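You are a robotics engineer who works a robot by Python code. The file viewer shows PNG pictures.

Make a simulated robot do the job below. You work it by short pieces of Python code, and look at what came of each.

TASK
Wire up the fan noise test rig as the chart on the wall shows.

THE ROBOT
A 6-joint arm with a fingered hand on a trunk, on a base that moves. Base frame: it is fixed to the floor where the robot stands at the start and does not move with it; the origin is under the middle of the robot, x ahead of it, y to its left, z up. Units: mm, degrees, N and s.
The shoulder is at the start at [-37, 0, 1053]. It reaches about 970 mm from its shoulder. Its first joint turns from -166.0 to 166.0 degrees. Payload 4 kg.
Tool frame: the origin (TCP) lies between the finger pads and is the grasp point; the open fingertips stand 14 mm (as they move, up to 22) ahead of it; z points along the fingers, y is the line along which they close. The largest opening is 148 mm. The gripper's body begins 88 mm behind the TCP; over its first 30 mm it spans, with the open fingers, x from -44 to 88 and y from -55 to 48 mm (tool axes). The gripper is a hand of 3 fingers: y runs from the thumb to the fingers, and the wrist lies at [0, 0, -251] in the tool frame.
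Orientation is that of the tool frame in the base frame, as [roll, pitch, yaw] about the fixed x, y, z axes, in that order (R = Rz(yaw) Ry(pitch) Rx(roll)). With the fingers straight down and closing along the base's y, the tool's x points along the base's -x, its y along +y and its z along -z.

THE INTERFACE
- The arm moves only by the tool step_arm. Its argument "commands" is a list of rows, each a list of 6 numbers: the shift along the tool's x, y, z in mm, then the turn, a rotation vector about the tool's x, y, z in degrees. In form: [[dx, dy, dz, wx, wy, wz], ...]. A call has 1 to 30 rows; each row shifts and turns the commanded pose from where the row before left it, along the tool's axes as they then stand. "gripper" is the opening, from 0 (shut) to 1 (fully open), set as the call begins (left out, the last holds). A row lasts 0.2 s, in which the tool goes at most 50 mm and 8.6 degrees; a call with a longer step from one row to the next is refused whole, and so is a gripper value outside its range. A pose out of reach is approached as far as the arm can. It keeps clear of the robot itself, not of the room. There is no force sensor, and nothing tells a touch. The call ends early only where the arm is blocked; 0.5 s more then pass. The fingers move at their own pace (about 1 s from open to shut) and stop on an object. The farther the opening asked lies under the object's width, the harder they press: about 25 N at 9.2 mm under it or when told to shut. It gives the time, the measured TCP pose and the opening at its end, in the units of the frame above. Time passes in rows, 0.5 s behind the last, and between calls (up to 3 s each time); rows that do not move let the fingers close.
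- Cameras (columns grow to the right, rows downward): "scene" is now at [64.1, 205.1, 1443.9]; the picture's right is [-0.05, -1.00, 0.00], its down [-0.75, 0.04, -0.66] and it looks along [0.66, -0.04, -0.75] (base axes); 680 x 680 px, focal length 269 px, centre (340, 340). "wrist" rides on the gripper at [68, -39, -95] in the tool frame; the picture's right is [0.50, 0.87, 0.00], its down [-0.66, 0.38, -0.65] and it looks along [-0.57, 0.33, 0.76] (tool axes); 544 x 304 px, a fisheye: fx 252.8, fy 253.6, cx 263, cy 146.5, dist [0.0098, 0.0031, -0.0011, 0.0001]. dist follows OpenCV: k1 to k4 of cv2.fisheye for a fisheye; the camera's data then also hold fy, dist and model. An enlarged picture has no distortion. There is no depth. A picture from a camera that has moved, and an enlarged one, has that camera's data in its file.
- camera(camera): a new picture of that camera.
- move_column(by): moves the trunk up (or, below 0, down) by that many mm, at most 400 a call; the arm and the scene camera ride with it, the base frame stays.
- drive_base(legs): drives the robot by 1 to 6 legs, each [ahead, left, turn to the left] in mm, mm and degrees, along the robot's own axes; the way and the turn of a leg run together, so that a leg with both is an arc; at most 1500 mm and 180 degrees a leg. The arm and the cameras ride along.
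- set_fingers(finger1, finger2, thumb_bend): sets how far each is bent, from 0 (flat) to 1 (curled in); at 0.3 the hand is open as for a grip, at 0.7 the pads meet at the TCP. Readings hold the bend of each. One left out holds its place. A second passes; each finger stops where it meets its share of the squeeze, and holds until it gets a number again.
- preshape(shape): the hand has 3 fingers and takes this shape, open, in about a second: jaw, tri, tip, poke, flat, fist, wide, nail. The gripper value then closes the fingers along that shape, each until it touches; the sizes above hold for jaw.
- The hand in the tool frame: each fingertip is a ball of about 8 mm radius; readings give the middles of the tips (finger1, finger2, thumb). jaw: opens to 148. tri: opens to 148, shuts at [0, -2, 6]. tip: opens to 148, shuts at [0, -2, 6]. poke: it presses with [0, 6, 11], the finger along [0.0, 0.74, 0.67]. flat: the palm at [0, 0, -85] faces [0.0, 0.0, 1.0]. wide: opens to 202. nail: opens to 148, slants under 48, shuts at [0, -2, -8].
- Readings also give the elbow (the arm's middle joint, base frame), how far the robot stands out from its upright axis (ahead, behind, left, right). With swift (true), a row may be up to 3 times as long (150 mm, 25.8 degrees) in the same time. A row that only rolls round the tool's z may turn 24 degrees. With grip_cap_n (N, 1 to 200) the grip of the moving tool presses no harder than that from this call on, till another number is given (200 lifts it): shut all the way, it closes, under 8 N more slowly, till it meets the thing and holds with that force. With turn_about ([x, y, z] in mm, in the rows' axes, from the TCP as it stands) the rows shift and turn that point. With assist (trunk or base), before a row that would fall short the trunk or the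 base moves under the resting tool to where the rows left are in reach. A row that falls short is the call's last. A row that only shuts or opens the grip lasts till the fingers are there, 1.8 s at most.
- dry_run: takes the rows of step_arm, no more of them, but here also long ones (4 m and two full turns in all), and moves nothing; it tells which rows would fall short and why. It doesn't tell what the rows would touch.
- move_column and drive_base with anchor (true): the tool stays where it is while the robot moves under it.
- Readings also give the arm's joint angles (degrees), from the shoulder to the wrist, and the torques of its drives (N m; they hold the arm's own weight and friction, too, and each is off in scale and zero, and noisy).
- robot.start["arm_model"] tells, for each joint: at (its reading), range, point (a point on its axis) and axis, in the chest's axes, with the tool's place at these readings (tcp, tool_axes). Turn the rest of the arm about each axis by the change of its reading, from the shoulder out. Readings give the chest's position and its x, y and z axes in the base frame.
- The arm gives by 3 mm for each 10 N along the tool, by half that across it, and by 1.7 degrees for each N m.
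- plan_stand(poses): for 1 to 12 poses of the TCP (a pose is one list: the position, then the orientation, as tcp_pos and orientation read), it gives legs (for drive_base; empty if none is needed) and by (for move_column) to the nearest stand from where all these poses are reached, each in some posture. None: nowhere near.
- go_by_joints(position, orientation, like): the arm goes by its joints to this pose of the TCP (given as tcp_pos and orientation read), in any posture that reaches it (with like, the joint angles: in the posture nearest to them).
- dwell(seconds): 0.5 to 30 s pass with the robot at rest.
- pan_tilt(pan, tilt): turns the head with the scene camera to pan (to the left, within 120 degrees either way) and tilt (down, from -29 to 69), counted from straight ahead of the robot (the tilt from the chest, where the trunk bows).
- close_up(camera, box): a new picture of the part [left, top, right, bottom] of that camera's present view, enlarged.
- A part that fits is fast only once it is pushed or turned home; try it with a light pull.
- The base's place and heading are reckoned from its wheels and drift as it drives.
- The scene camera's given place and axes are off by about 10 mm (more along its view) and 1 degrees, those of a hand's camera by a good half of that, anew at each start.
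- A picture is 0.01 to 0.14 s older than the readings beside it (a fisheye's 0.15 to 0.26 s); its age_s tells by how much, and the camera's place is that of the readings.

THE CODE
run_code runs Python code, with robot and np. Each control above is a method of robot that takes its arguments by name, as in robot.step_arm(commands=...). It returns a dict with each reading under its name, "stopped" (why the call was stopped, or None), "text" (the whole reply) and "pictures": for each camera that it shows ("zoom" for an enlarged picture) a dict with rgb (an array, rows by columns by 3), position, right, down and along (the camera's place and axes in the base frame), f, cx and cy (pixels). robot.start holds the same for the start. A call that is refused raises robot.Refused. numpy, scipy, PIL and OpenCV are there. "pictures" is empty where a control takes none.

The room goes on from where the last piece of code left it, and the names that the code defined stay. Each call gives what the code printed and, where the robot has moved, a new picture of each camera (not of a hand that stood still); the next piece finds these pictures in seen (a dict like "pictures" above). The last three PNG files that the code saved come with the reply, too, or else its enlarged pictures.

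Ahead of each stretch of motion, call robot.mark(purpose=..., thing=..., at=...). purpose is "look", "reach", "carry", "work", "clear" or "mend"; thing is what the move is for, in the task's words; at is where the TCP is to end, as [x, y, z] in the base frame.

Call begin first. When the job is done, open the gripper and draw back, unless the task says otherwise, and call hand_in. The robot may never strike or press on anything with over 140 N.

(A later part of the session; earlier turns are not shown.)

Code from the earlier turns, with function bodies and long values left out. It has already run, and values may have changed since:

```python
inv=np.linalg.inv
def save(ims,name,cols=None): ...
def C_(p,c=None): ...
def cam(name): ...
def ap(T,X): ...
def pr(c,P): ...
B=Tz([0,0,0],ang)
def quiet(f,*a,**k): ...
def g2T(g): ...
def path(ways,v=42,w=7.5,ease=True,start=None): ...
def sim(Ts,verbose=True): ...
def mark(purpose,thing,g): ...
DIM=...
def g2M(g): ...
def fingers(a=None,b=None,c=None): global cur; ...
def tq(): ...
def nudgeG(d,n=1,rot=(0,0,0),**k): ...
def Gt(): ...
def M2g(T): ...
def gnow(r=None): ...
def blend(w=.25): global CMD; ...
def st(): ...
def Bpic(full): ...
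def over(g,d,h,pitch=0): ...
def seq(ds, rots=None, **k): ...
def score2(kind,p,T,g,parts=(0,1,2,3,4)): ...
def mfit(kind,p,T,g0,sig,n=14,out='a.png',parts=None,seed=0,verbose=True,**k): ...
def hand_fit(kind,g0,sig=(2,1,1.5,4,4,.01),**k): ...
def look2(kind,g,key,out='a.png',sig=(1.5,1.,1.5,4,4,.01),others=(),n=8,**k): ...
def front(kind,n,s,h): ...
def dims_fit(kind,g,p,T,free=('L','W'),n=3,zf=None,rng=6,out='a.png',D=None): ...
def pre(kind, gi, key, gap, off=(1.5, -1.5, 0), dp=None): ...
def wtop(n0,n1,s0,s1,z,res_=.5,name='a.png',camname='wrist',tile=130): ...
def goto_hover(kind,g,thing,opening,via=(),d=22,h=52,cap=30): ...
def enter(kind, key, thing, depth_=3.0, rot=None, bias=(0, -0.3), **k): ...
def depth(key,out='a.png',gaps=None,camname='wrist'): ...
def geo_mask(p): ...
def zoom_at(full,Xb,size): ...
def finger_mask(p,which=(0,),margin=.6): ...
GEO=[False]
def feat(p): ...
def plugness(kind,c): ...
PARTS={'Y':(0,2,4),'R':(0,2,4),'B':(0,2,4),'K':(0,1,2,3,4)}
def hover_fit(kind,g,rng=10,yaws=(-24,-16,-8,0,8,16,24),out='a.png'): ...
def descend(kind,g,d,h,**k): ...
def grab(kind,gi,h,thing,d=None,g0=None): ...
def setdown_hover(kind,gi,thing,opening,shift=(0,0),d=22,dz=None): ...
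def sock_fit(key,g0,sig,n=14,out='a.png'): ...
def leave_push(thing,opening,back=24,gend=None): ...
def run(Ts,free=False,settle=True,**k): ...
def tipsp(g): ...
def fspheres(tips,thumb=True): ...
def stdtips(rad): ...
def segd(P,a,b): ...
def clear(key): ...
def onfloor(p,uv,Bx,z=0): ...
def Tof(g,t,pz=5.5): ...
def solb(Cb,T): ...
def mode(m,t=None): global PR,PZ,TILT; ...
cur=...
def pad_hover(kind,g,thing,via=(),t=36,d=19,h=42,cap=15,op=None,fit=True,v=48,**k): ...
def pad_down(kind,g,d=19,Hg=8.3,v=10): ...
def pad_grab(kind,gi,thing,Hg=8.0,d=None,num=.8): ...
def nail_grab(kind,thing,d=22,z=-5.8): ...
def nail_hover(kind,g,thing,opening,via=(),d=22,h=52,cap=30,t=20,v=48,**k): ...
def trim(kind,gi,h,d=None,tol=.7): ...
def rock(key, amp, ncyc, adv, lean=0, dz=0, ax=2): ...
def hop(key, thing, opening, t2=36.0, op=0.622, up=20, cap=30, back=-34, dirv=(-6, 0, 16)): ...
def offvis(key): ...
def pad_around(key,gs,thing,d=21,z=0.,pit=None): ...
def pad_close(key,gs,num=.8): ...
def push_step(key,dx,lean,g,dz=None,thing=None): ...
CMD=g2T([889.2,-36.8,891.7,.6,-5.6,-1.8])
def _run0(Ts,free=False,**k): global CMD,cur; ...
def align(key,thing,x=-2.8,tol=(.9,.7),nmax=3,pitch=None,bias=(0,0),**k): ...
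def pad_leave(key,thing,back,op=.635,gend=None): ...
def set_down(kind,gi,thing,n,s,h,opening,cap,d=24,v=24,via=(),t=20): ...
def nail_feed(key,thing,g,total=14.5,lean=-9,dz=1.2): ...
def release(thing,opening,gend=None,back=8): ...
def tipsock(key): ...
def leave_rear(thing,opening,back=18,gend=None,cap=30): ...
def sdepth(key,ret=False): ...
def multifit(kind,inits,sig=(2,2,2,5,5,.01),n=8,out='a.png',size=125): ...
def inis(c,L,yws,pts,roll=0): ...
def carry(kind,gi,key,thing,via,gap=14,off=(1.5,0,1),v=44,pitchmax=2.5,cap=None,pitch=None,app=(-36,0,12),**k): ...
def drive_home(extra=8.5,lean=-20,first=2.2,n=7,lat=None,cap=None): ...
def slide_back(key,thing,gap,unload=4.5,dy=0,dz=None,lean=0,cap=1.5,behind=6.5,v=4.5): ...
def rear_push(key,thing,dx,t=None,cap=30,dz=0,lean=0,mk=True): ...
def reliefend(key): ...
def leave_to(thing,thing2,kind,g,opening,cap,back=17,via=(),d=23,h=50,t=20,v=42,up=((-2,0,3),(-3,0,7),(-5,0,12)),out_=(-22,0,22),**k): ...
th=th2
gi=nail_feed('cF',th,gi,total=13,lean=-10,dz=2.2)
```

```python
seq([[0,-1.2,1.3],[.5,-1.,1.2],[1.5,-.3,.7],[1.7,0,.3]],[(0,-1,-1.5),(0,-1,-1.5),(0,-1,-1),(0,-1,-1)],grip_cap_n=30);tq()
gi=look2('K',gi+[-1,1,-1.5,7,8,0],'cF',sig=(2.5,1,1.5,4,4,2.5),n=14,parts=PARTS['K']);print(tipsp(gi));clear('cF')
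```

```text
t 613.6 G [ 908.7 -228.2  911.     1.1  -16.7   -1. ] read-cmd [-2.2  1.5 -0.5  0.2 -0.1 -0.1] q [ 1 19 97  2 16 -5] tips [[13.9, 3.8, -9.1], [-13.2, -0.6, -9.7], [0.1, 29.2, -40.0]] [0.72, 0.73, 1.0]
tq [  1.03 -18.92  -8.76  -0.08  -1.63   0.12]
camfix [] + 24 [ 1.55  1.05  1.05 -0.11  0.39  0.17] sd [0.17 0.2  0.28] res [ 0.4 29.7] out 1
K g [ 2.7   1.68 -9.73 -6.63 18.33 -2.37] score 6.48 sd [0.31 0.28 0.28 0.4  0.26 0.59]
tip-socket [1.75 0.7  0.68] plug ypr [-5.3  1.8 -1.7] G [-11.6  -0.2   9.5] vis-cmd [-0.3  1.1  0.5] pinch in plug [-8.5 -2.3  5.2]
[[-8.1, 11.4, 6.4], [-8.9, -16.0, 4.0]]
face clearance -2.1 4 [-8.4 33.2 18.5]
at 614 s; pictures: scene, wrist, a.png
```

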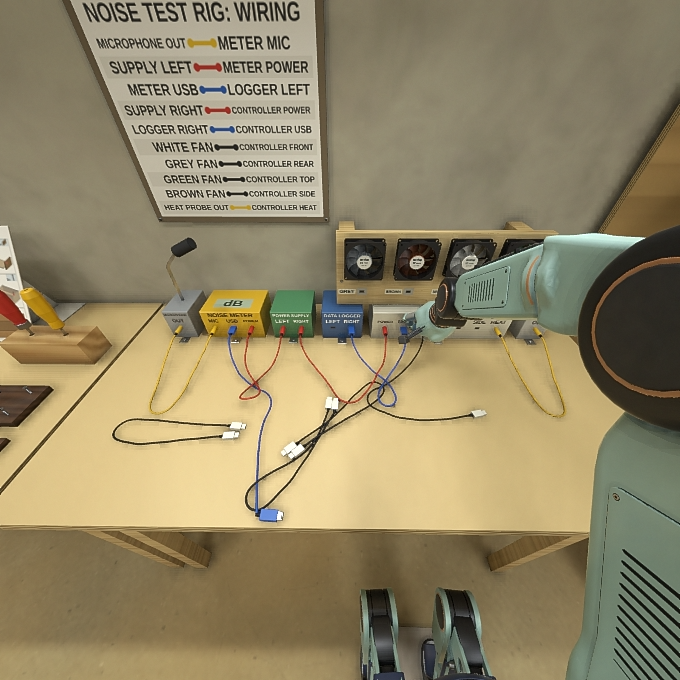

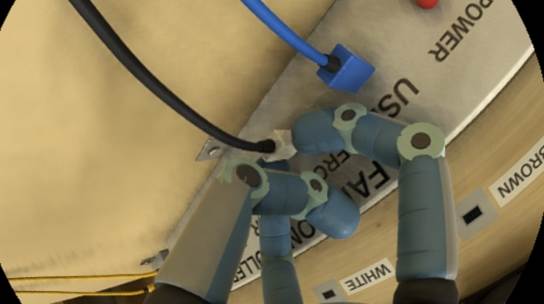

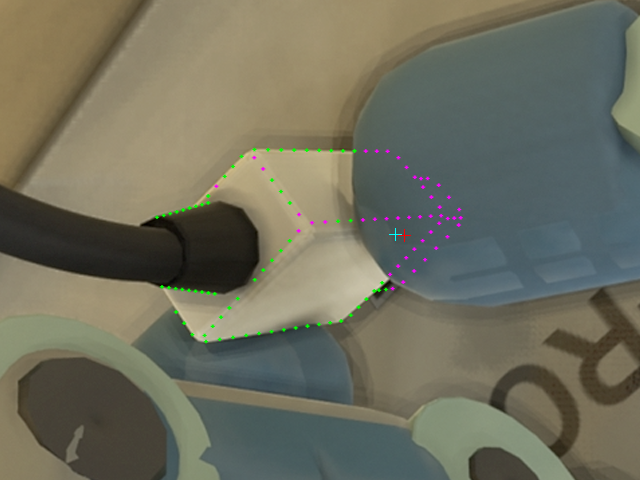

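```python
def set_down2(kind,gi,thing,n,s,h,opening,cap,pre_=(),d=19,hh=42,gp=-8,v=24,t=20,carrycap=None):
    tp=ap(inv(Gt()),np.array(cur['fingertips']))[:2].mean(0)
    gt=np.array([0,0,0,h-gi[3],gp,0.]);R=g2M(gt)[:3,:3];f=R@gi[:3];gt[:2]=np.array([n,s])-f[:2];gt[2]=861.3+9.3-(R@tp)[2]
    gt[3]+=360*np.round((gnow()[3]-gt[3])/360)
    Ts=path([*pre_,gt+[0,0,9,0,0,0],gt],v=v,w=8)
    if not sim(Ts)[0]:return
    mark('mend',thing,gt);run(Ts,settle=False,**({} if carrycap is None else dict(grip_cap_n=carrycap)));tq();g=gnow();T1=g2T(g+[0,0,1.5,0,0,0]);T2=g2T(g+[0,0,20,0,-gp*.5,0]);mode('nail',t)
    g_=np.array([n,s,861.2+DIM[kind]['H']/2,gt[3]+gi[3],0,0]);gh=over(g_,d,hh);g2=M2g(inv(B)@T2@Gt())
    run([CMD,T1,T2]+path([gh],start=g2,v=20,w=8,ease=False)[1:],gripper=opening,grip_cap_n=cap,free=True,settle=False)
    fingers(None,1.0,None);blend(.3);return hover_fit(kind,g_,rng=14)
g=gnow();gK=set_down2('K',gi,th,835,-240,-28,.15,24,pre_=[g+[-22,0,0,0,0,0]],carrycap=20)
```

```text
sim ok True n 6 end [ -2.  15. 106. -29.  24.  48.   0.] min [ -2.  13.  96. -29.  14.  -5.   0.] max [  1.  19. 106.   3.  25.  48.   0.] min|J6| 14.0 maxstep [ 1.  3.  4. 15.  4. 21.]
t 615.1 G [ 830.6 -240.1  873.2  -21.4   -8.    -0. ] read-cmd [ 1.1  0.5  0.9  0.3 -0.1 -0.2] q [ -2  15 106 -29  24  48] tips [[14.3, 5.0, -8.1], [-12.7, 2.2, -9.0], [-0.5, 28.2, -41.0]] [0.72, 0.73, 1.0]
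tq [ -0.54 -13.81  -4.56   0.1    0.06   0.04]
t 616.5 G [ 817.9 -231.1  907.   -28.    -0.    -0. ] read-cmd [-0.9 -0.1 -0.2 -0.1 -0.1 -0.1] q [ -3  14  99 -18  39  43] tips [[16.7, 10.1, -8.4], [-17.2, 8.8, -7.5], [-0.4, -17.6, -8.2]] [0.69, 0.69, 0.58]
t 617.7 G [ 817.9 -231.1  907.   -28.    -0.    -0. ] read-cmd [-1.  -0.4 -0.5 -0.1  0.  -0.1] q [ -3  14  99 -18  39  43] tips [[16.7, 10.1, -8.4], [-17.2, 8.8, -7.5], [0.2, 26.2, -36.5]] [0.69, 0.69, 0.98]
tips in G [[4.4, 16.7, -0.1], [3.5, -17.2, -1.4], [9.9, 0.2, 31.8]]
K g [ 847.07 -239.47  866.27  -11.9     0.      0.  ] score 2.22 sd [0.37 0.6  0.58 0.46 0.02 0.02]
table by vision 862.4
at 618 s; pictures: scene, wrist, a.png
```

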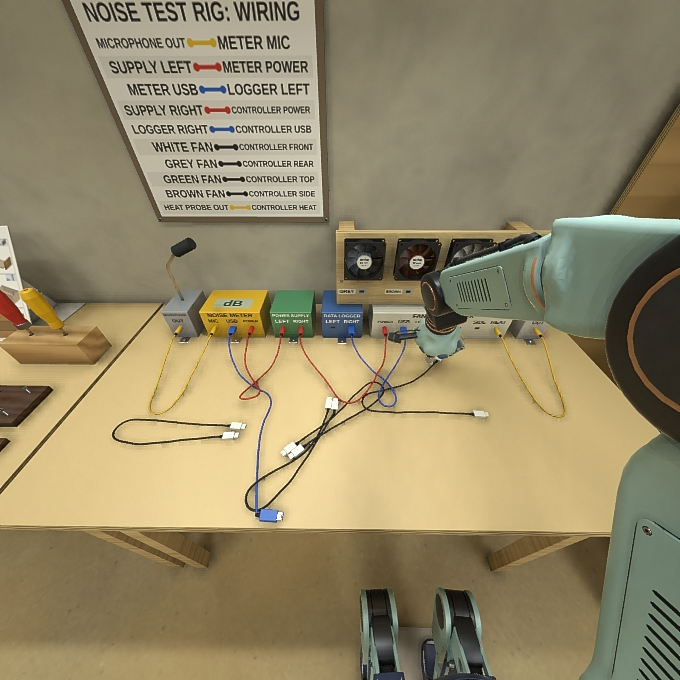

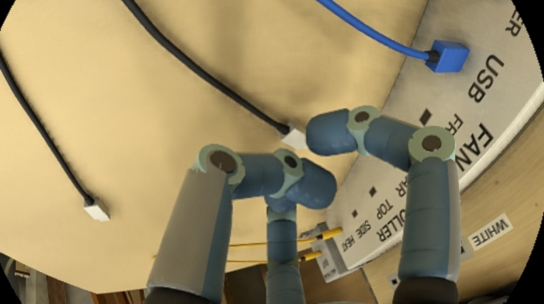

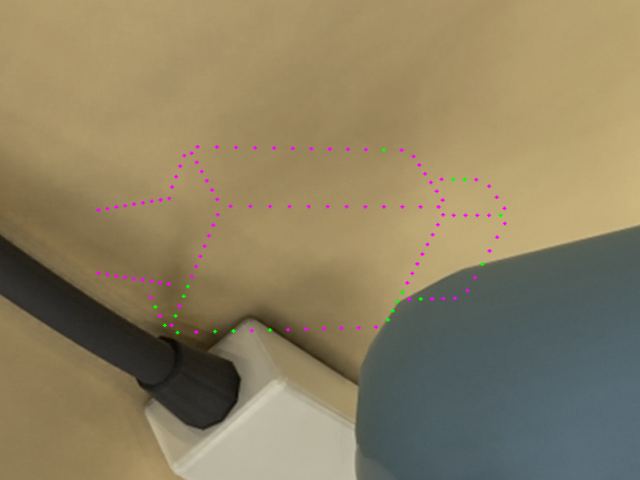

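```python
wtop(780,880,-300,-190,867,res_=.2,name='b.png')
gK=hover_fit('K',np.array([833,-262,865.5,-48,0,0.]),rng=12)
```

```text
px->n=880-0.2*y, s=-190-0.2*x
K g [ 843.69 -273.18  866.39  -57.99    0.      0.  ] score 4.52 sd [0.23 0.46 0.36 0.17 0.02 0.02]
table by vision 862.5
at 618 s; pictures: b.png, a.png
```

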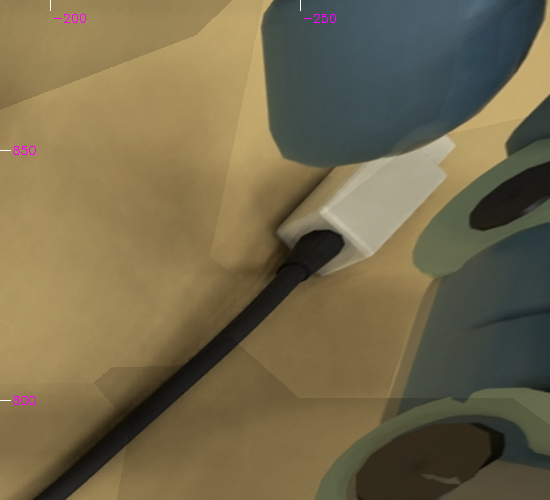

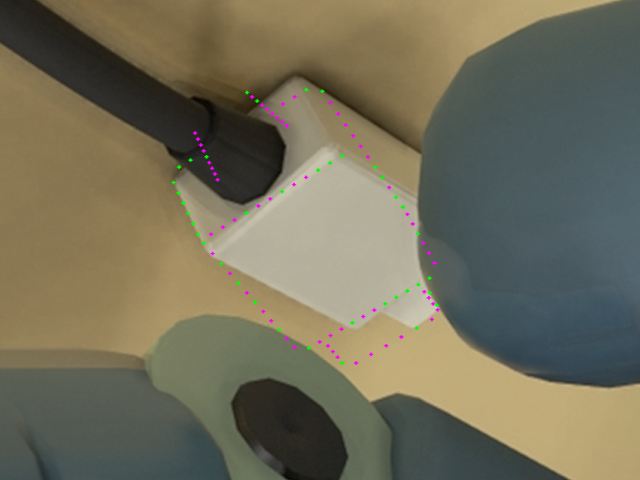

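```python
gK=hover_fit('K',np.array([846,-268,866,-43,0,0.]),rng=5,yaws=(-6,-3,0,3,6))
```

```text
K g [ 846.57 -268.5   867.37  -43.43    0.      0.  ] score 6.11 sd [0.17 0.35 0.28 0.14 0.02 0.02]
table by vision 863.5
at 618 s; pictures: a.png
```

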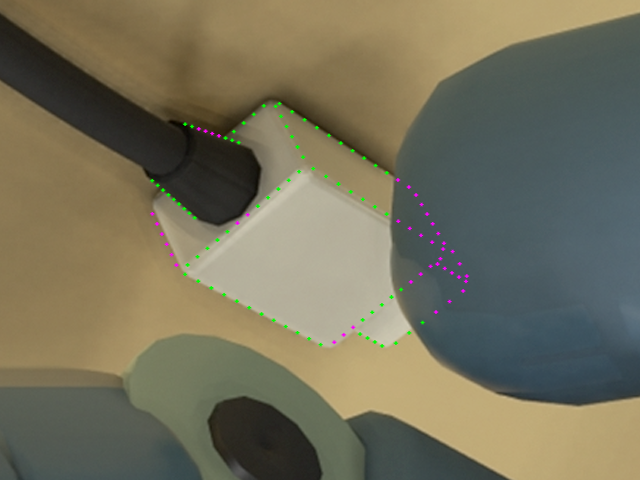

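```python
DIM['K']={'L':22.05,'W':14.2,'H':7.9,'Lp':8.2,'Wp':9.95,'Hp':5.05,'Lr':7.6,'r1':3.65,'r2':2.53}
gK=hover_fit('K',gK+[1,-1,-1.5,0,0,0],rng=3,yaws=(-2,0,2))
```

```text
K g [ 847.54 -270.32  866.01  -43.41    0.      0.  ] score 6.12 sd [0.18 0.35 0.28 0.14 0.02 0.02]
table by vision 862.1
at 618 s; pictures: a.png
```

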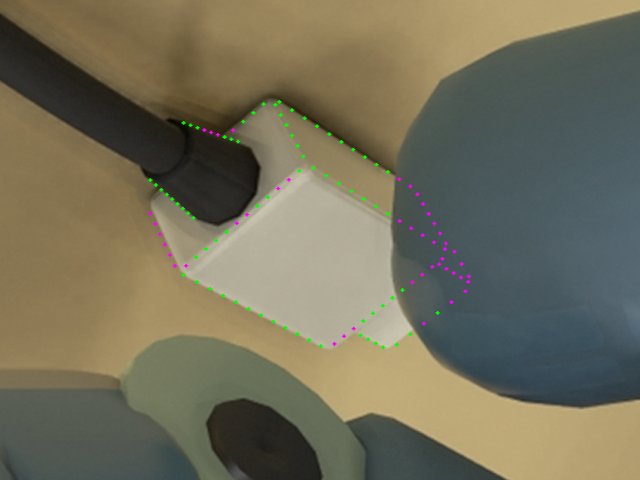

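```python
mode('nail',28);mark('reach',th,over(gK,20,5.5));gi=descend('K',gK+[0,0,-.5,0,0,0],20,6.0)
print(ap(inv(Gt()),np.array(cur['fingertips'])).round(1))
```

```text
t 619.6 G [ 833.  -256.6  871.5  -43.4    0.    -0. ] read-cmd [ 0.8 -0.1  0.4  0.1  0.1 -0.1] q [ -5  19 100 -38  36  76] tips [[16.7, 10.1, -8.4], [-17.2, 8.8, -7.5], [0.3, 28.0, -39.6]] [0.69, 0.69, 1.0]
tq [ -0.2  -18.14  -6.6   -0.21  -0.1    0.03]
K g [18.79  0.96 -5.49 -0.34  0.    0.  ] score 5.01 sd [0.3  0.24 0.18 0.22 0.02 0.02]
[[  4.4  16.7   0.5]
 [  3.6 -17.2  -0.9]
 [  5.5   0.3  36.5]]
at 620 s; pictures: scene, wrist, a.png
```

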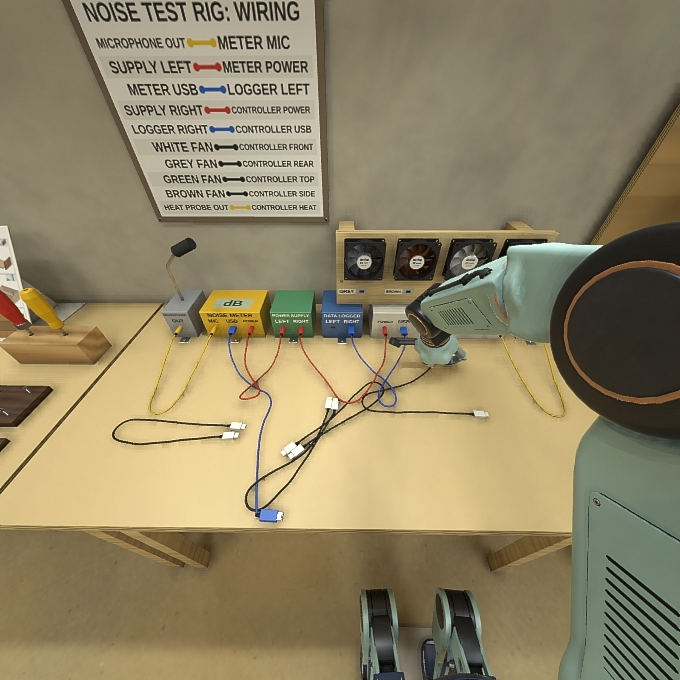

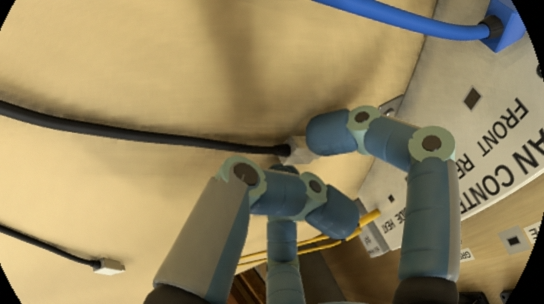

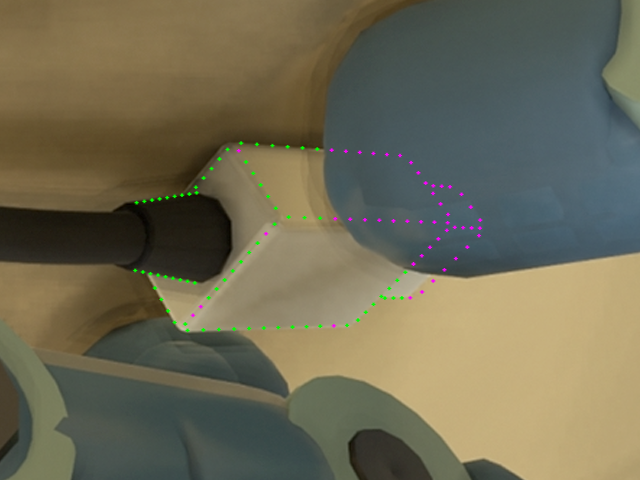

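```python
nudgeG([-1.5,1.,.1],settle=False);gi=nail_grab('K',th,d=21.5,z=-5.8)
```

```text
t 620.3 G [ 832.6 -254.8  871.6  -43.4    0.    -0. ] read-cmd [ 1.5 -0.3 -0.5  0.1  0.1 -0.1] q [ -5  19 100 -38  36  77] tips [[16.7, 10.1, -8.4], [-17.2, 8.8, -7.5], [-0.6, 28.4, -40.4]] [0.69, 0.69, 1.0]
t 621.3 G [ 832.6 -254.8  871.6  -43.4    0.    -0. ] read-cmd [ 0.9  0.1  1.1  0.1  0.1 -0.1] q [ -5  19 100 -38  36  77] tips [[14.0, 2.5, -7.6], [-13.2, 3.6, -9.1], [-0.6, 28.4, -40.4]] [0.72, 0.72, 1.0]
tips in G [[-2.0, 14.0, -3.8], [-1.7, -13.2, -1.9], [5.5, -0.6, 37.4]]
tq [ -0.35 -16.67  -5.64  -0.07  -0.06   0.07]
t 622.6 G [ 832.6 -254.8  887.6  -43.4    0.    -0. ] read-cmd [ 0.1  0.8 -1.6  0.1  0.1 -0.1] q [ -5  18  99 -37  38  75] tips [[14.0, 2.5, -7.6], [-13.2, 3.6, -9.1], [-0.1, 28.5, -39.4]] [0.72, 0.72, 1.0]
tq [ -0.28 -17.28  -6.81  -0.3   -0.15   0.1 ]
[[-2.0, 14.0, -3.8], [-1.7, -13.2, -1.9], [6.1, -0.1, 36.5]]
K g [16.88  0.7  -7.82  2.44 -0.45 -0.19] score 5.31 sd [0.53 0.41 0.32 0.4  0.34 0.86]
tips in plug [[-18.2, 14.1, 4.2], [-19.1, -13.1, 6.0]]
at 623 s; pictures: scene, wrist, a.png
```

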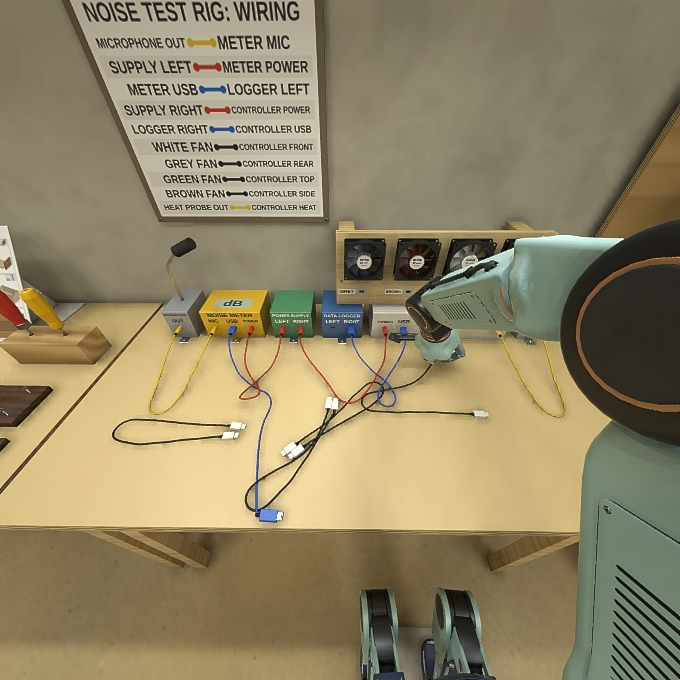

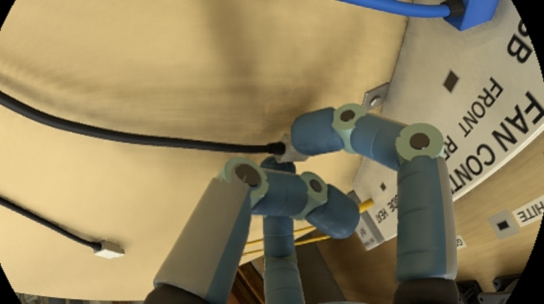

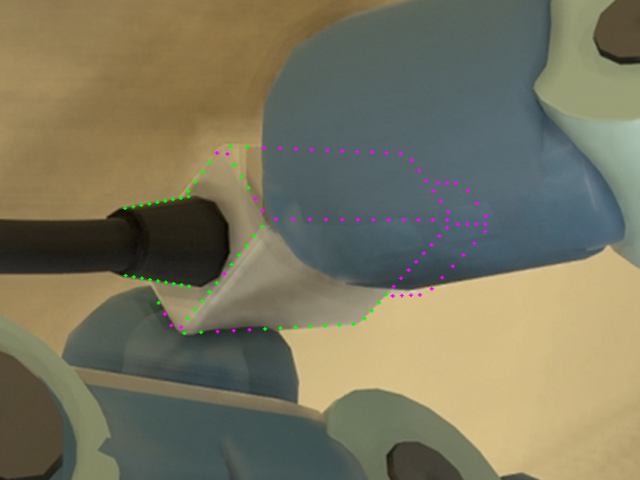

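```python
gi=carry('K',gi,'cF',th,via=[],gap=6,off=(1.5,-.5,0),pitchmax=1,app=(-24,-5,3));clear('cF')
```

```text
sim ok True n 7 end [ 1. 19. 93. -1. 29.  2.  0.] min [ -5.  13.  93. -37.  26.   1.   0.] max [  1.  19. 103.  -0.  38.  75.   0.] min|J6| 26.0 maxstep [ 2.  3.  5. 10.  4. 17.]
t 624.6 G [ 887.5 -226.2  909.8   -2.4    0.5    0.2] read-cmd [ 0.1  0.7 -0.1  0.2  0.   0. ] q [ 1 19 93 -1 29  2] tips [[13.4, 4.0, -8.3], [-13.2, 3.6, -9.1], [-0.1, 28.5, -39.4]] [0.72, 0.72, 1.0]
tq [  0.54 -18.89  -6.94   0.1   -0.55  -0.01]
camfix [] + 30 [ 1.47  1.35  1.4  -0.05  0.13 -0.  ] sd [0.15 0.14 0.29] res [0.3 2. ] out 0
K g [17.21  0.27 -7.88  1.29 -1.75 -1.22] score 5.87 sd [0.45 0.33 0.26 0.35 0.32 0.81]
tip-socket [-6.57 -0.01  0.21] plug ypr [-1.1 -1.3 -1.2] G [-31.9   0.6   8. ] vis-cmd [ 0.6 -0.1  0.1] pinch in plug [-18.4   0.1   6.3]
face clearance 14.1 4 [-24.6  32.9  16.3]
at 625 s; pictures: scene, wrist, a.png
```

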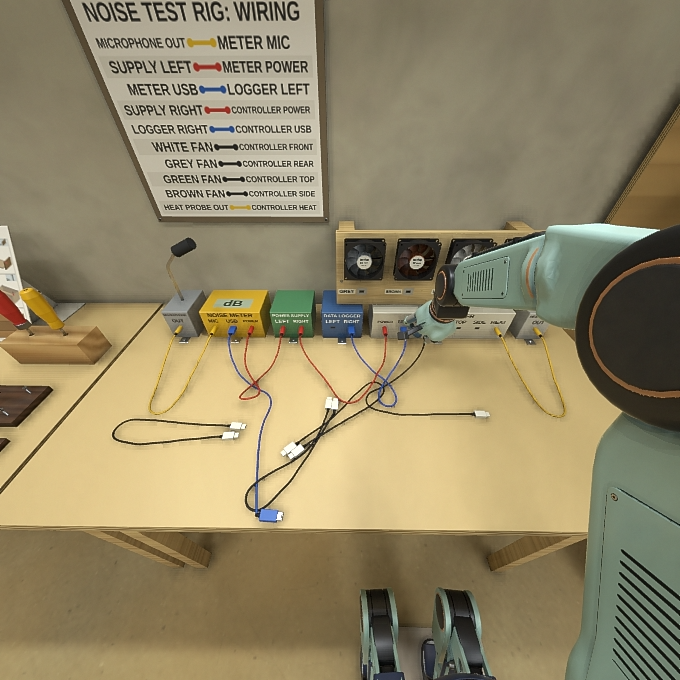

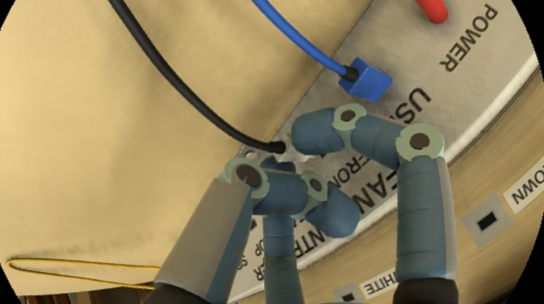

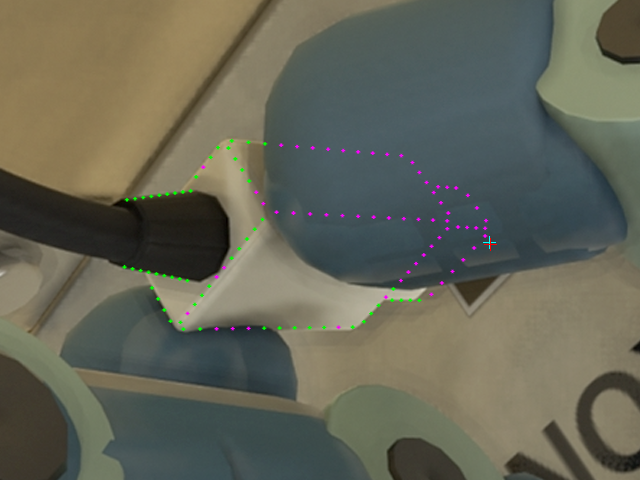

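```python
mark('work',th,gnow()+[22,0,0,0,0,0])
seq([[3,0,-.1],[2.5,0,0],[2.,0,0],[2,0,0]]);tq()
gi=look2('K',gi+[-.7,0,0,0,0,0],'cF',sig=(1.5,1,1.,3,3,2),n=10,parts=PARTS['K']);print(tipsp(gi));clear('cF')
```

```text
t 626.0 G [ 897.  -226.2  909.7   -2.4    0.5    0.2] read-cmd [-0.5 -1.  -0.4  0.1  0.  -0.1] q [ 1 20 91 -1 30  2] tips [[14.9, 3.2, -8.3], [-12.2, 2.8, -8.1], [-0.1, 28.5, -39.4]] [0.72, 0.72, 1.0]
tq [  0.27 -19.65  -7.9   -0.03  -0.93   0.04]
camfix [] + 26 [ 1.09  0.38  0.06  0.05  0.17 -0.15] sd [0.17 0.15 0.32] res [0.3 0.8] out 0
K g [16.33  0.39 -7.84 -0.35 -1.11 -1.47] score 6.49 sd [0.42 0.3  0.24 0.33 0.3  0.71]
tip-socket [ 1.96 -0.36  0.08] plug ypr [-2.8 -0.6 -1.5] G [-22.5   0.3   8. ] vis-cmd [ 0.5 -0.4  0.2] pinch in plug [-18.    0.7   5.2]
[[-18.0, 14.3, 5.7], [-18.1, -12.8, 4.7]]
face clearance 5.4 4 [-15.9  34.1  15.9]
at 626 s; pictures: scene, wrist, a.png
```

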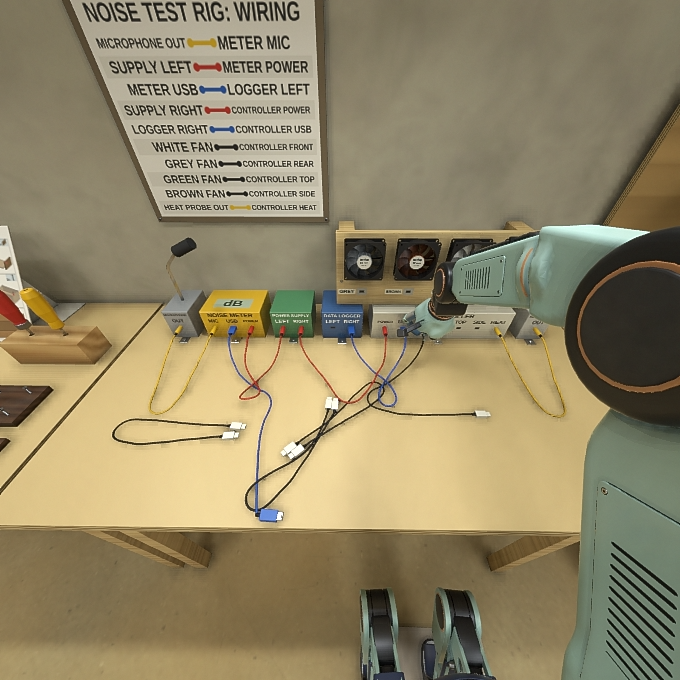

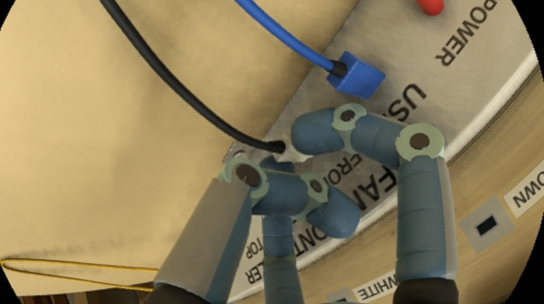

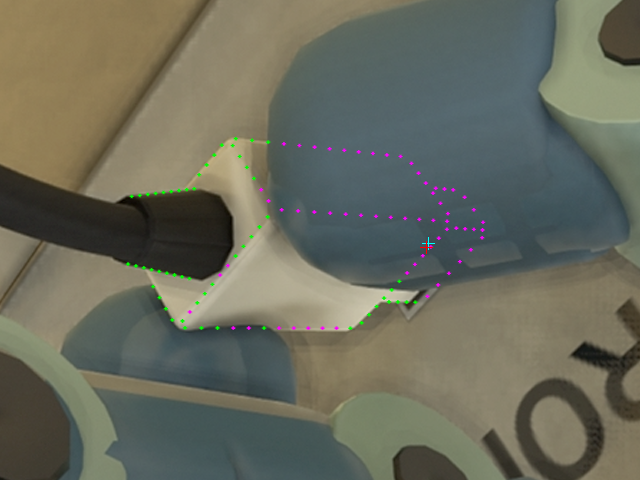

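```python
seq([[.8,-.4,0],[2,-.3,-.1],[2.2,0,-.1],[2.2,0,-.1],[2.2,0,-.1]],grip_cap_n=38);tq()
gi=look2('K',gi+[-4,0,-1,0,0,0],'cF',sig=(2.5,1,1.5,4,4,2.5),n=14,parts=PARTS['K']);print(tipsp(gi));clear('cF')
```

```text
t 627.5 G [ 906.4 -226.9  909.3   -2.4    0.5    0.2] read-cmd [-1.1  0.1 -1.1  0.1  0.  -0.1] q [ 1 21 88 -1 31  2] tips [[14.2, 1.8, -8.1], [-13.2, 1.2, -8.8], [-0.1, 27.4, -40.6]] [0.72, 0.73, 1.0]
tq [  1.13 -19.61  -8.71  -0.06  -1.39   0.07]
camfix [] + 23 [ 1.09 -0.08  0.73 -0.13  0.11 -0.17] sd [0.17 0.16 0.32] res [0.4 1.7] out 0
K g [ 8.76  0.44 -8.76 -4.35 -6.64 -0.88] score 6.26 sd [0.32 0.24 0.2  0.24 0.26 0.6 ]
tip-socket [ 3.1  -0.93 -0.1 ] plug ypr [-6.7 -6.2 -0.9] G [-13.7  -0.    7.8] vis-cmd [-0.1 -0.1  0.4] pinch in plug [-11.3  -1.    6.6]
[[-11.9, 12.7, 6.7], [-10.7, -14.6, 6.5]]
face clearance -2.2 4 [-8.3 33.1 14.9]
at 628 s; pictures: scene, wrist, a.png
```

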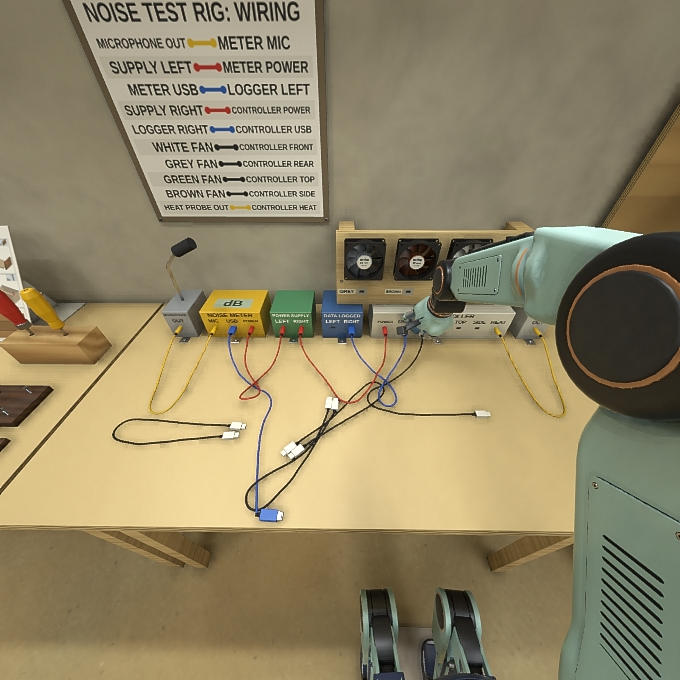

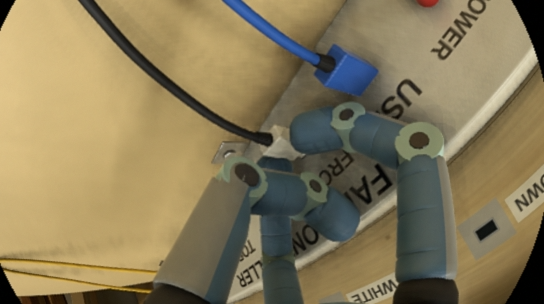

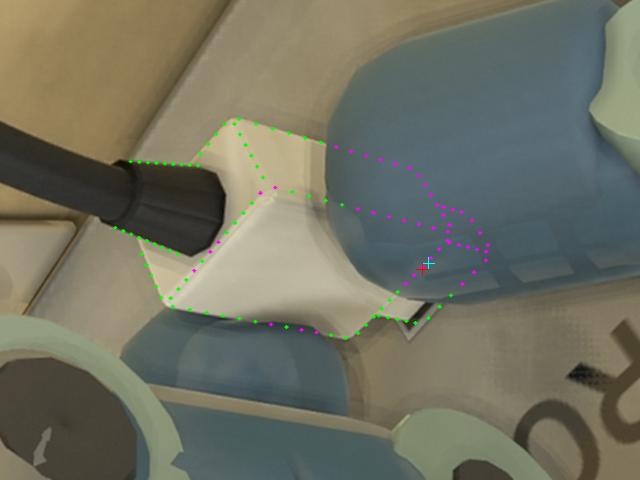

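```python
seq([[-1.5,0,-.2],[-1.5,0,-.3],[-1.5,0,-.3]],grip_cap_n=4);tq()
gi=look2('K',gi+[2.5,0,0,0,-1,0],'cF',sig=(2.5,1,1.5,3,4,2.5),n=14,parts=PARTS['K']);print(tipsp(gi));clear('cF')
```

```text
t 629.0 G [ 901.9 -226.9  908.5   -2.4    0.5    0.2] read-cmd [ 0.4 -0.6  0.8  0.1  0.  -0.1] q [ 1 21 89 -1 30  2] tips [[13.1, 2.7, -7.7], [-13.3, 1.8, -7.9], [-0.6, 27.0, -41.3]] [0.72, 0.73, 1.0]
tq [  0.02 -18.94  -7.7   -0.01  -0.44   0.06]
camfix [] + 23 [ 1.66  0.17  0.58  0.01  0.07 -0.03] sd [0.17 0.16 0.3 ] res [0.3 2. ] out 0
K g [ 9.84  0.24 -8.57 -2.95 -7.87 -2.69] score 6.4 sd [0.33 0.24 0.2  0.26 0.3  0.68]
tip-socket [ 0.98 -1.33 -0.34] plug ypr [-5.3 -7.4 -2.7] G [-16.9  -0.4   7.2] vis-cmd [ 1.2 -0.4  0.7] pinch in plug [-11.3  -1.3   6.4]
[[-11.5, 11.9, 7.2], [-11.1, -14.4, 5.7]]
face clearance 0.0 4 [-10.5  31.6  14.4]
at 629 s; pictures: scene, wrist, a.png
```

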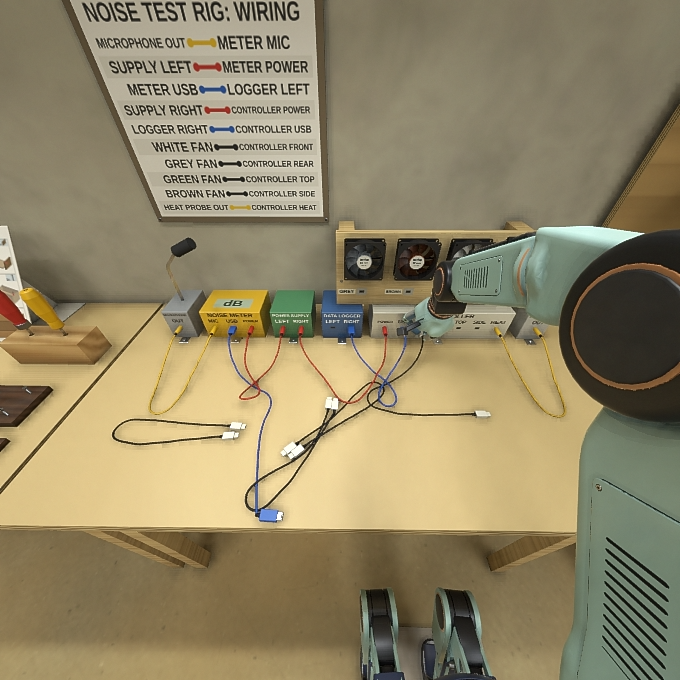

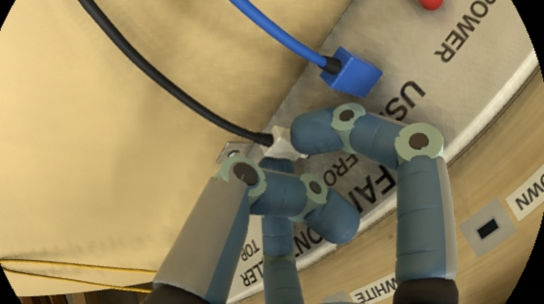

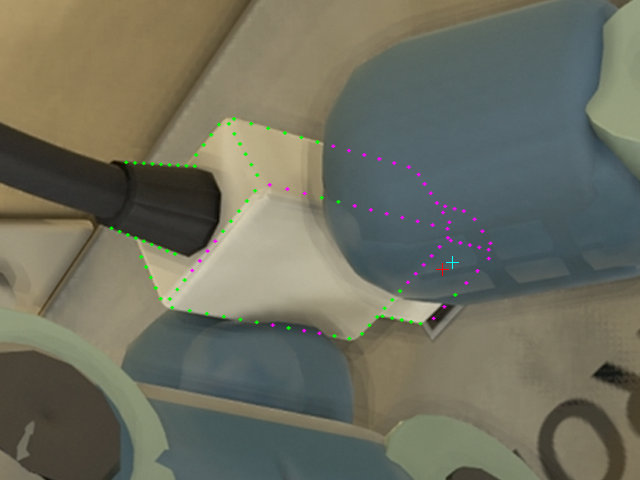

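```python
g=gnow();gK=set_down2('K',gi,th,846,-262,-40,.15,22,pre_=[g+[-22,-3,0,0,0,0]],carrycap=14,gp=3,d=26,hh=44,t=20)
```

```text
sim ok True n 7 end [ -3.  19.  98. -29.  35.  61.   0.] min [ -3.  16.  89. -29.  28.   2.   0.] max [ 1. 21. 99. -1. 36. 61.  0.] min|J6| 28.0 maxstep [ 1.  3.  5.  9.  3. 16.]
t 630.6 G [ 838.4 -256.5  874.2  -37.     3.     0. ] read-cmd [ 0.3 -0.1 -0.1  0.1  0.1 -0.1] q [ -3  19  98 -29  35  61] tips [[13.1, 2.7, -7.7], [-13.3, 3.0, -7.7], [-0.6, 27.0, -41.3]] [0.72, 0.73, 1.0]
tq [ -0.69 -15.54  -5.29  -0.03  -0.21   0.06]
t 632.0 G [ 826.3 -245.   909.   -40.     0.    -0. ] read-cmd [ 0.5  1.  -0.4 -0.  -0.  -0.1] q [ -4  16  94 -21  44  56] tips [[18.0, 9.3, -8.7], [-16.9, 9.3, -9.1], [0.1, -18.2, -9.5]] [0.69, 0.7, 0.58]
t 633.3 G [ 826.3 -245.   909.   -40.     0.    -0. ] read-cmd [ 0.6  0.9 -0.4 -0.  -0.  -0.1] q [ -3  16  94 -21  44  56] tips [[18.0, 9.3, -8.7], [-16.9, 9.3, -9.1], [-0.5, 25.3, -36.5]] [0.69, 0.7, 0.97]
tips in G [[3.5, 18.0, -0.1], [3.4, -16.9, 0.3], [9.1, -0.5, 31.5]]
K g [ 846.25 -269.02  863.04  -16.68    0.      0.  ] score 2.57 sd [0.26 0.67 0.58 0.35 0.02 0.02]
table by vision 859.1
at 633 s; pictures: scene, wrist, a.png
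```

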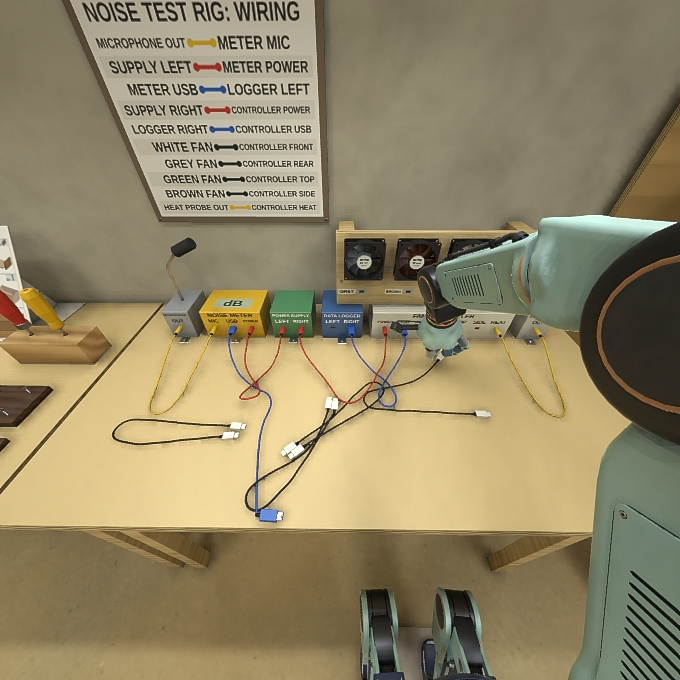

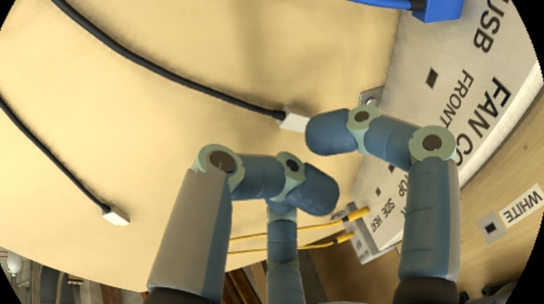

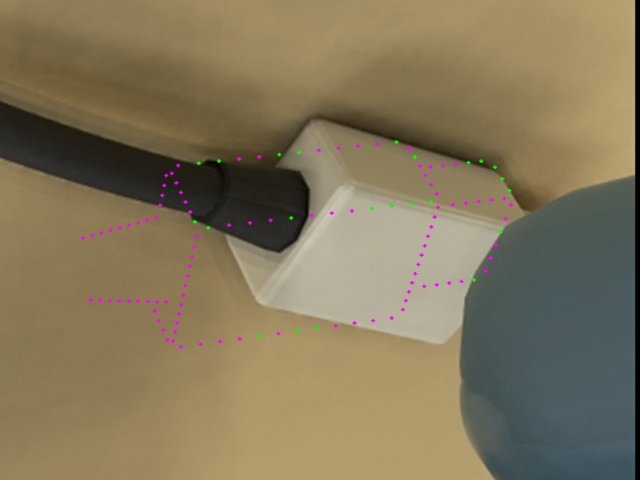

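```python
def whiteness(rgb):
    f=rgb.astype('f4');mx=f.max(2);sat=(mx-f.min(2))/(mx+8);return np.clip((.27-sat)/.1,0,1)*np.clip((mx-105)/25,0,1),np.clip((62-mx)/20,0,1)*np.clip((.45-sat)/.15,0,1)
def kcoarse(p,T,g,rng,yaws):
    W,Dk=whiteness(p['rgb']);f=p['rgb'].astype('f4');tan=np.clip(((f[...,0]-f[...,2])/(f[...,0]+8)-.24)/.08,0,1);D=DIM['K'];c=C_(p);H_,W_=W.shape
    top_=[[x,y,D['H']/2] for x in np.linspace(-D['L']+.8,-.8,9) for y in np.linspace(-D['W']/2+.8,D['W']/2-.8,6)]+[[x,y,D['Hp']/2] for x in(2.5,5,7.4) for y in np.linspace(-4.2,4.2,4)]
    rel=[[-D['L']-x,y,1] for x in(2.5,4.5,6.5) for y in(-1.5,0,1.5)]
    ring=[[x,s*(D['W']/2+1.5),D['H']/2] for x in np.linspace(-D['L'],0,8) for s in(-1,1)]+[[D['Lp']+1.5,y,D['Hp']/2] for y in np.linspace(-5,5,4)]+[[x,s*6.6,D['Hp']/2] for x in(3,6) for s in(-1,1)]
    A=np.array(top_+rel+ring,float);n1,n2=len(top_),len(rel);best=[];dd=np.arange(-rng,rng+.1,1.);O=np.stack(np.meshgrid(dd,dd,[0.]),-1).reshape(-1,3)
    for yw in yaws:
        g1=np.array(g,float);g1[3]+=yw;g1[:3]+=(g2M(g1)[:3,0]-g2M(g)[:3,0])*11
        u=pr(c,ap(T,ap(g2M(g1),A)[None]+O[:,None]));ok=(u>0).all(-1)&(u[...,0]<W_-1)&(u[...,1]<H_-1);x=np.clip(u[...,0].astype(int),0,W_-1);y=np.clip(u[...,1].astype(int),0,H_-1)
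        s=((W-tan)[y,x]*ok)[:,:n1].mean(1)+.5*(Dk[y,x]*ok)[:,n1:n1+n2].mean(1)-.35*(W[y,x]*ok)[:,n1+n2:].mean(1)
        for i in np.argsort(-s)[:2]:best.append((s[i],np.r_[g1[:3]+O[i],g1[3:]]))
    best.sort(key=lambda a:-a[0]);return [b for _,b in best[:5]]
_hover_fit0=globals().get('_hover_fit0',hover_fit)
def hover_fit(kind,g,rng=10,yaws=(-24,-16,-8,0,8,16,24),out='a.png',tilt=.01):
    if kind!='K':return _hover_fit0(kind,g,rng,yaws,out)
    GEO[0]=False;full=cam('wrist');T=Bpic(full);p=zoom_at(full,ap(T@g2M(g),[-10,0,0]),110+2.5*rng);C=kcoarse(p,T,g,rng,np.arange(min(yaws),max(yaws)+.1,4))
    p=zoom_at(full,ap(T@g2M(C[0]),[-10,0,0]),91);R_=[]
    for g1 in C:
        g2=quiet(mfit,kind,p,T,g1,(1.5,1.5,1.5,3,tilt,tilt),n=4,parts=PARTS[kind],out=None);R_.append((score2(kind,p,T,g2,PARTS[kind]),g2,p['im'].copy()))
    s_,g1,im=max(R_,key=lambda a:a[0]);save(im,out);print('K',g1.round(1),'score',round(s_,1),'table by vision',round(g1[2]-DIM[kind]['H']/2,1));return g1
gK=hover_fit('K',np.array([846,-262,865.3,-40,0,0.]),rng=16)
```

```text
K [ 851.4 -272.8  865.5  -40.4    0.     0. ] score 6.3 table by vision 861.5
at 633 s; pictures: a.png
```

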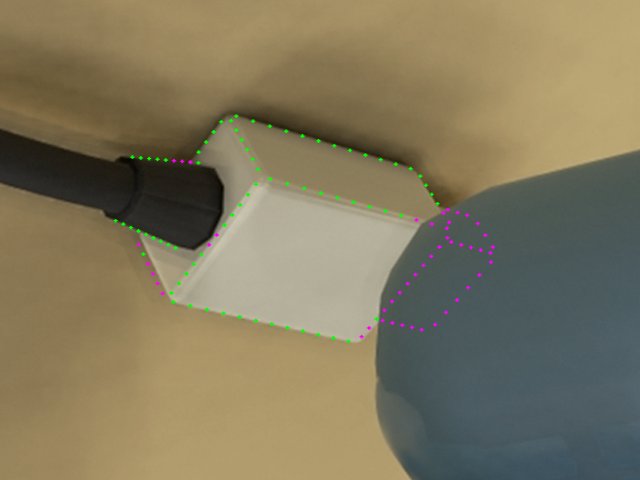

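```python
mark('reach',th,over(gK,25.5,6));gi=descend('K',gK,25.5,5.9)
print(ap(inv(Gt()),np.array(cur['fingertips'])).round(1))
```

```text
t 635.0 G [ 832.  -256.3  871.4  -40.4    0.    -0. ] read-cmd [-0.9  0.2  1.3  0.3 -0.  -0.1] q [ -2  20  96 -22  40  57] tips [[18.0, 9.3, -8.7], [-16.9, 9.3, -9.1], [-0.3, 27.5, -39.2]] [0.69, 0.7, 1.0]
tq [ -0.09 -18.79  -6.78  -0.15  -0.2    0.06]
K g [25.92  0.58 -7.08 -0.45  0.    0.  ] score 4.59 sd [0.33 0.25 0.23 0.2  0.02 0.02]
[[  3.5  18.   -0.1]
 [  3.4 -16.9   0.3]
 [ 10.2  -0.3  34.8]]
at 635 s; pictures: scene, wrist, a.png
```

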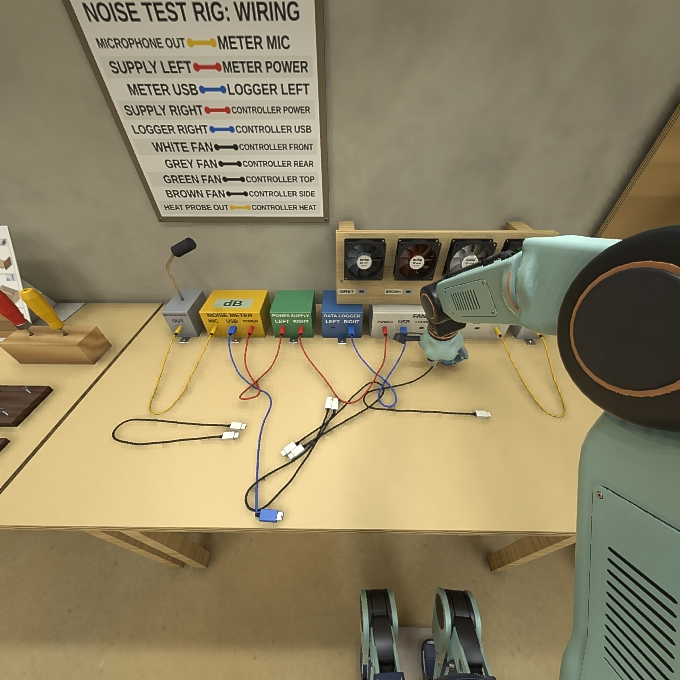

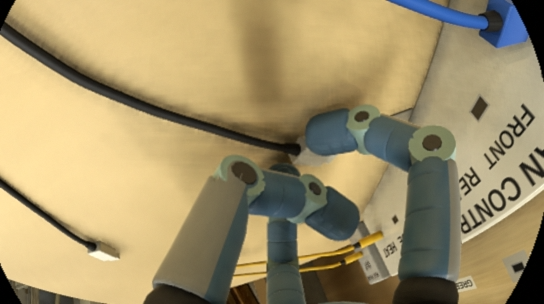

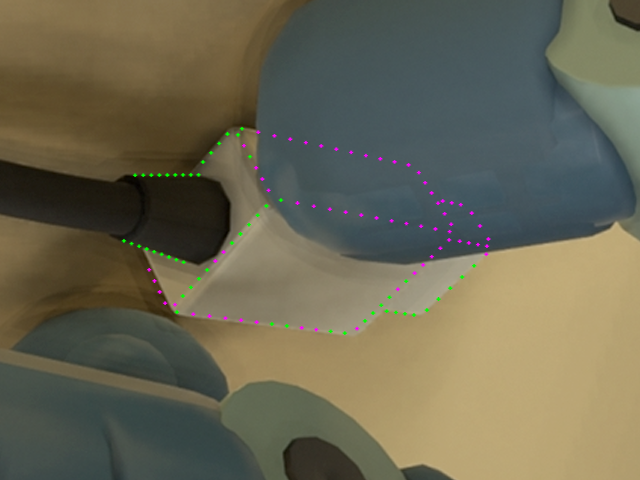

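```python
nudgeG([.6,.3,-1.3],settle=False);tq()
fingers(.97,None,.97);tq()
gi=hand_fit('K',[22,0,-6,0,0,0],sig=(2.5,1.5,1.,4,2,2),parts=PARTS['K'],n=12);print(tipsp(gi))
```

```text
t 635.7 G [ 832.6 -256.5  870.1  -40.4    0.     0. ] read-cmd [-1.  -0.9  0.9  0.3 -0.  -0.1] q [ -2  20  96 -22  40  57] tips [[18.0, 9.3, -8.7], [-16.9, 9.3, -9.1], [0.6, 27.9, -41.3]] [0.69, 0.7, 1.0]
tq [  0.   -18.57  -6.65  -0.17  -0.24   0.06]
t 636.9 G [ 832.6 -256.5  870.1  -40.4    0.     0. ] read-cmd [-1.  -0.9  0.9  0.3 -0.  -0.1] q [ -2  20  96 -22  40  57] tips [[13.3, 5.5, -8.9], [-13.7, 5.6, -9.4], [0.1, 28.2, -39.0]] [0.73, 0.73, 1.0]
tips in G [[-0.1, 13.3, -1.2], [-0.2, -13.7, -0.7], [10.9, 0.1, 34.8]]
tq [ -0.04 -18.17  -6.7   -0.13  -0.18   0.05]
K g [23.12 -1.47 -6.59 -1.91  1.64 -0.15] score 3.91 sd [0.65 0.45 0.42 0.35 0.35 0.84]
[[-23.8, 14.0, 4.7], [-23.0, -13.0, 5.2]]
at 637 s; pictures: scene, wrist, a.png
```

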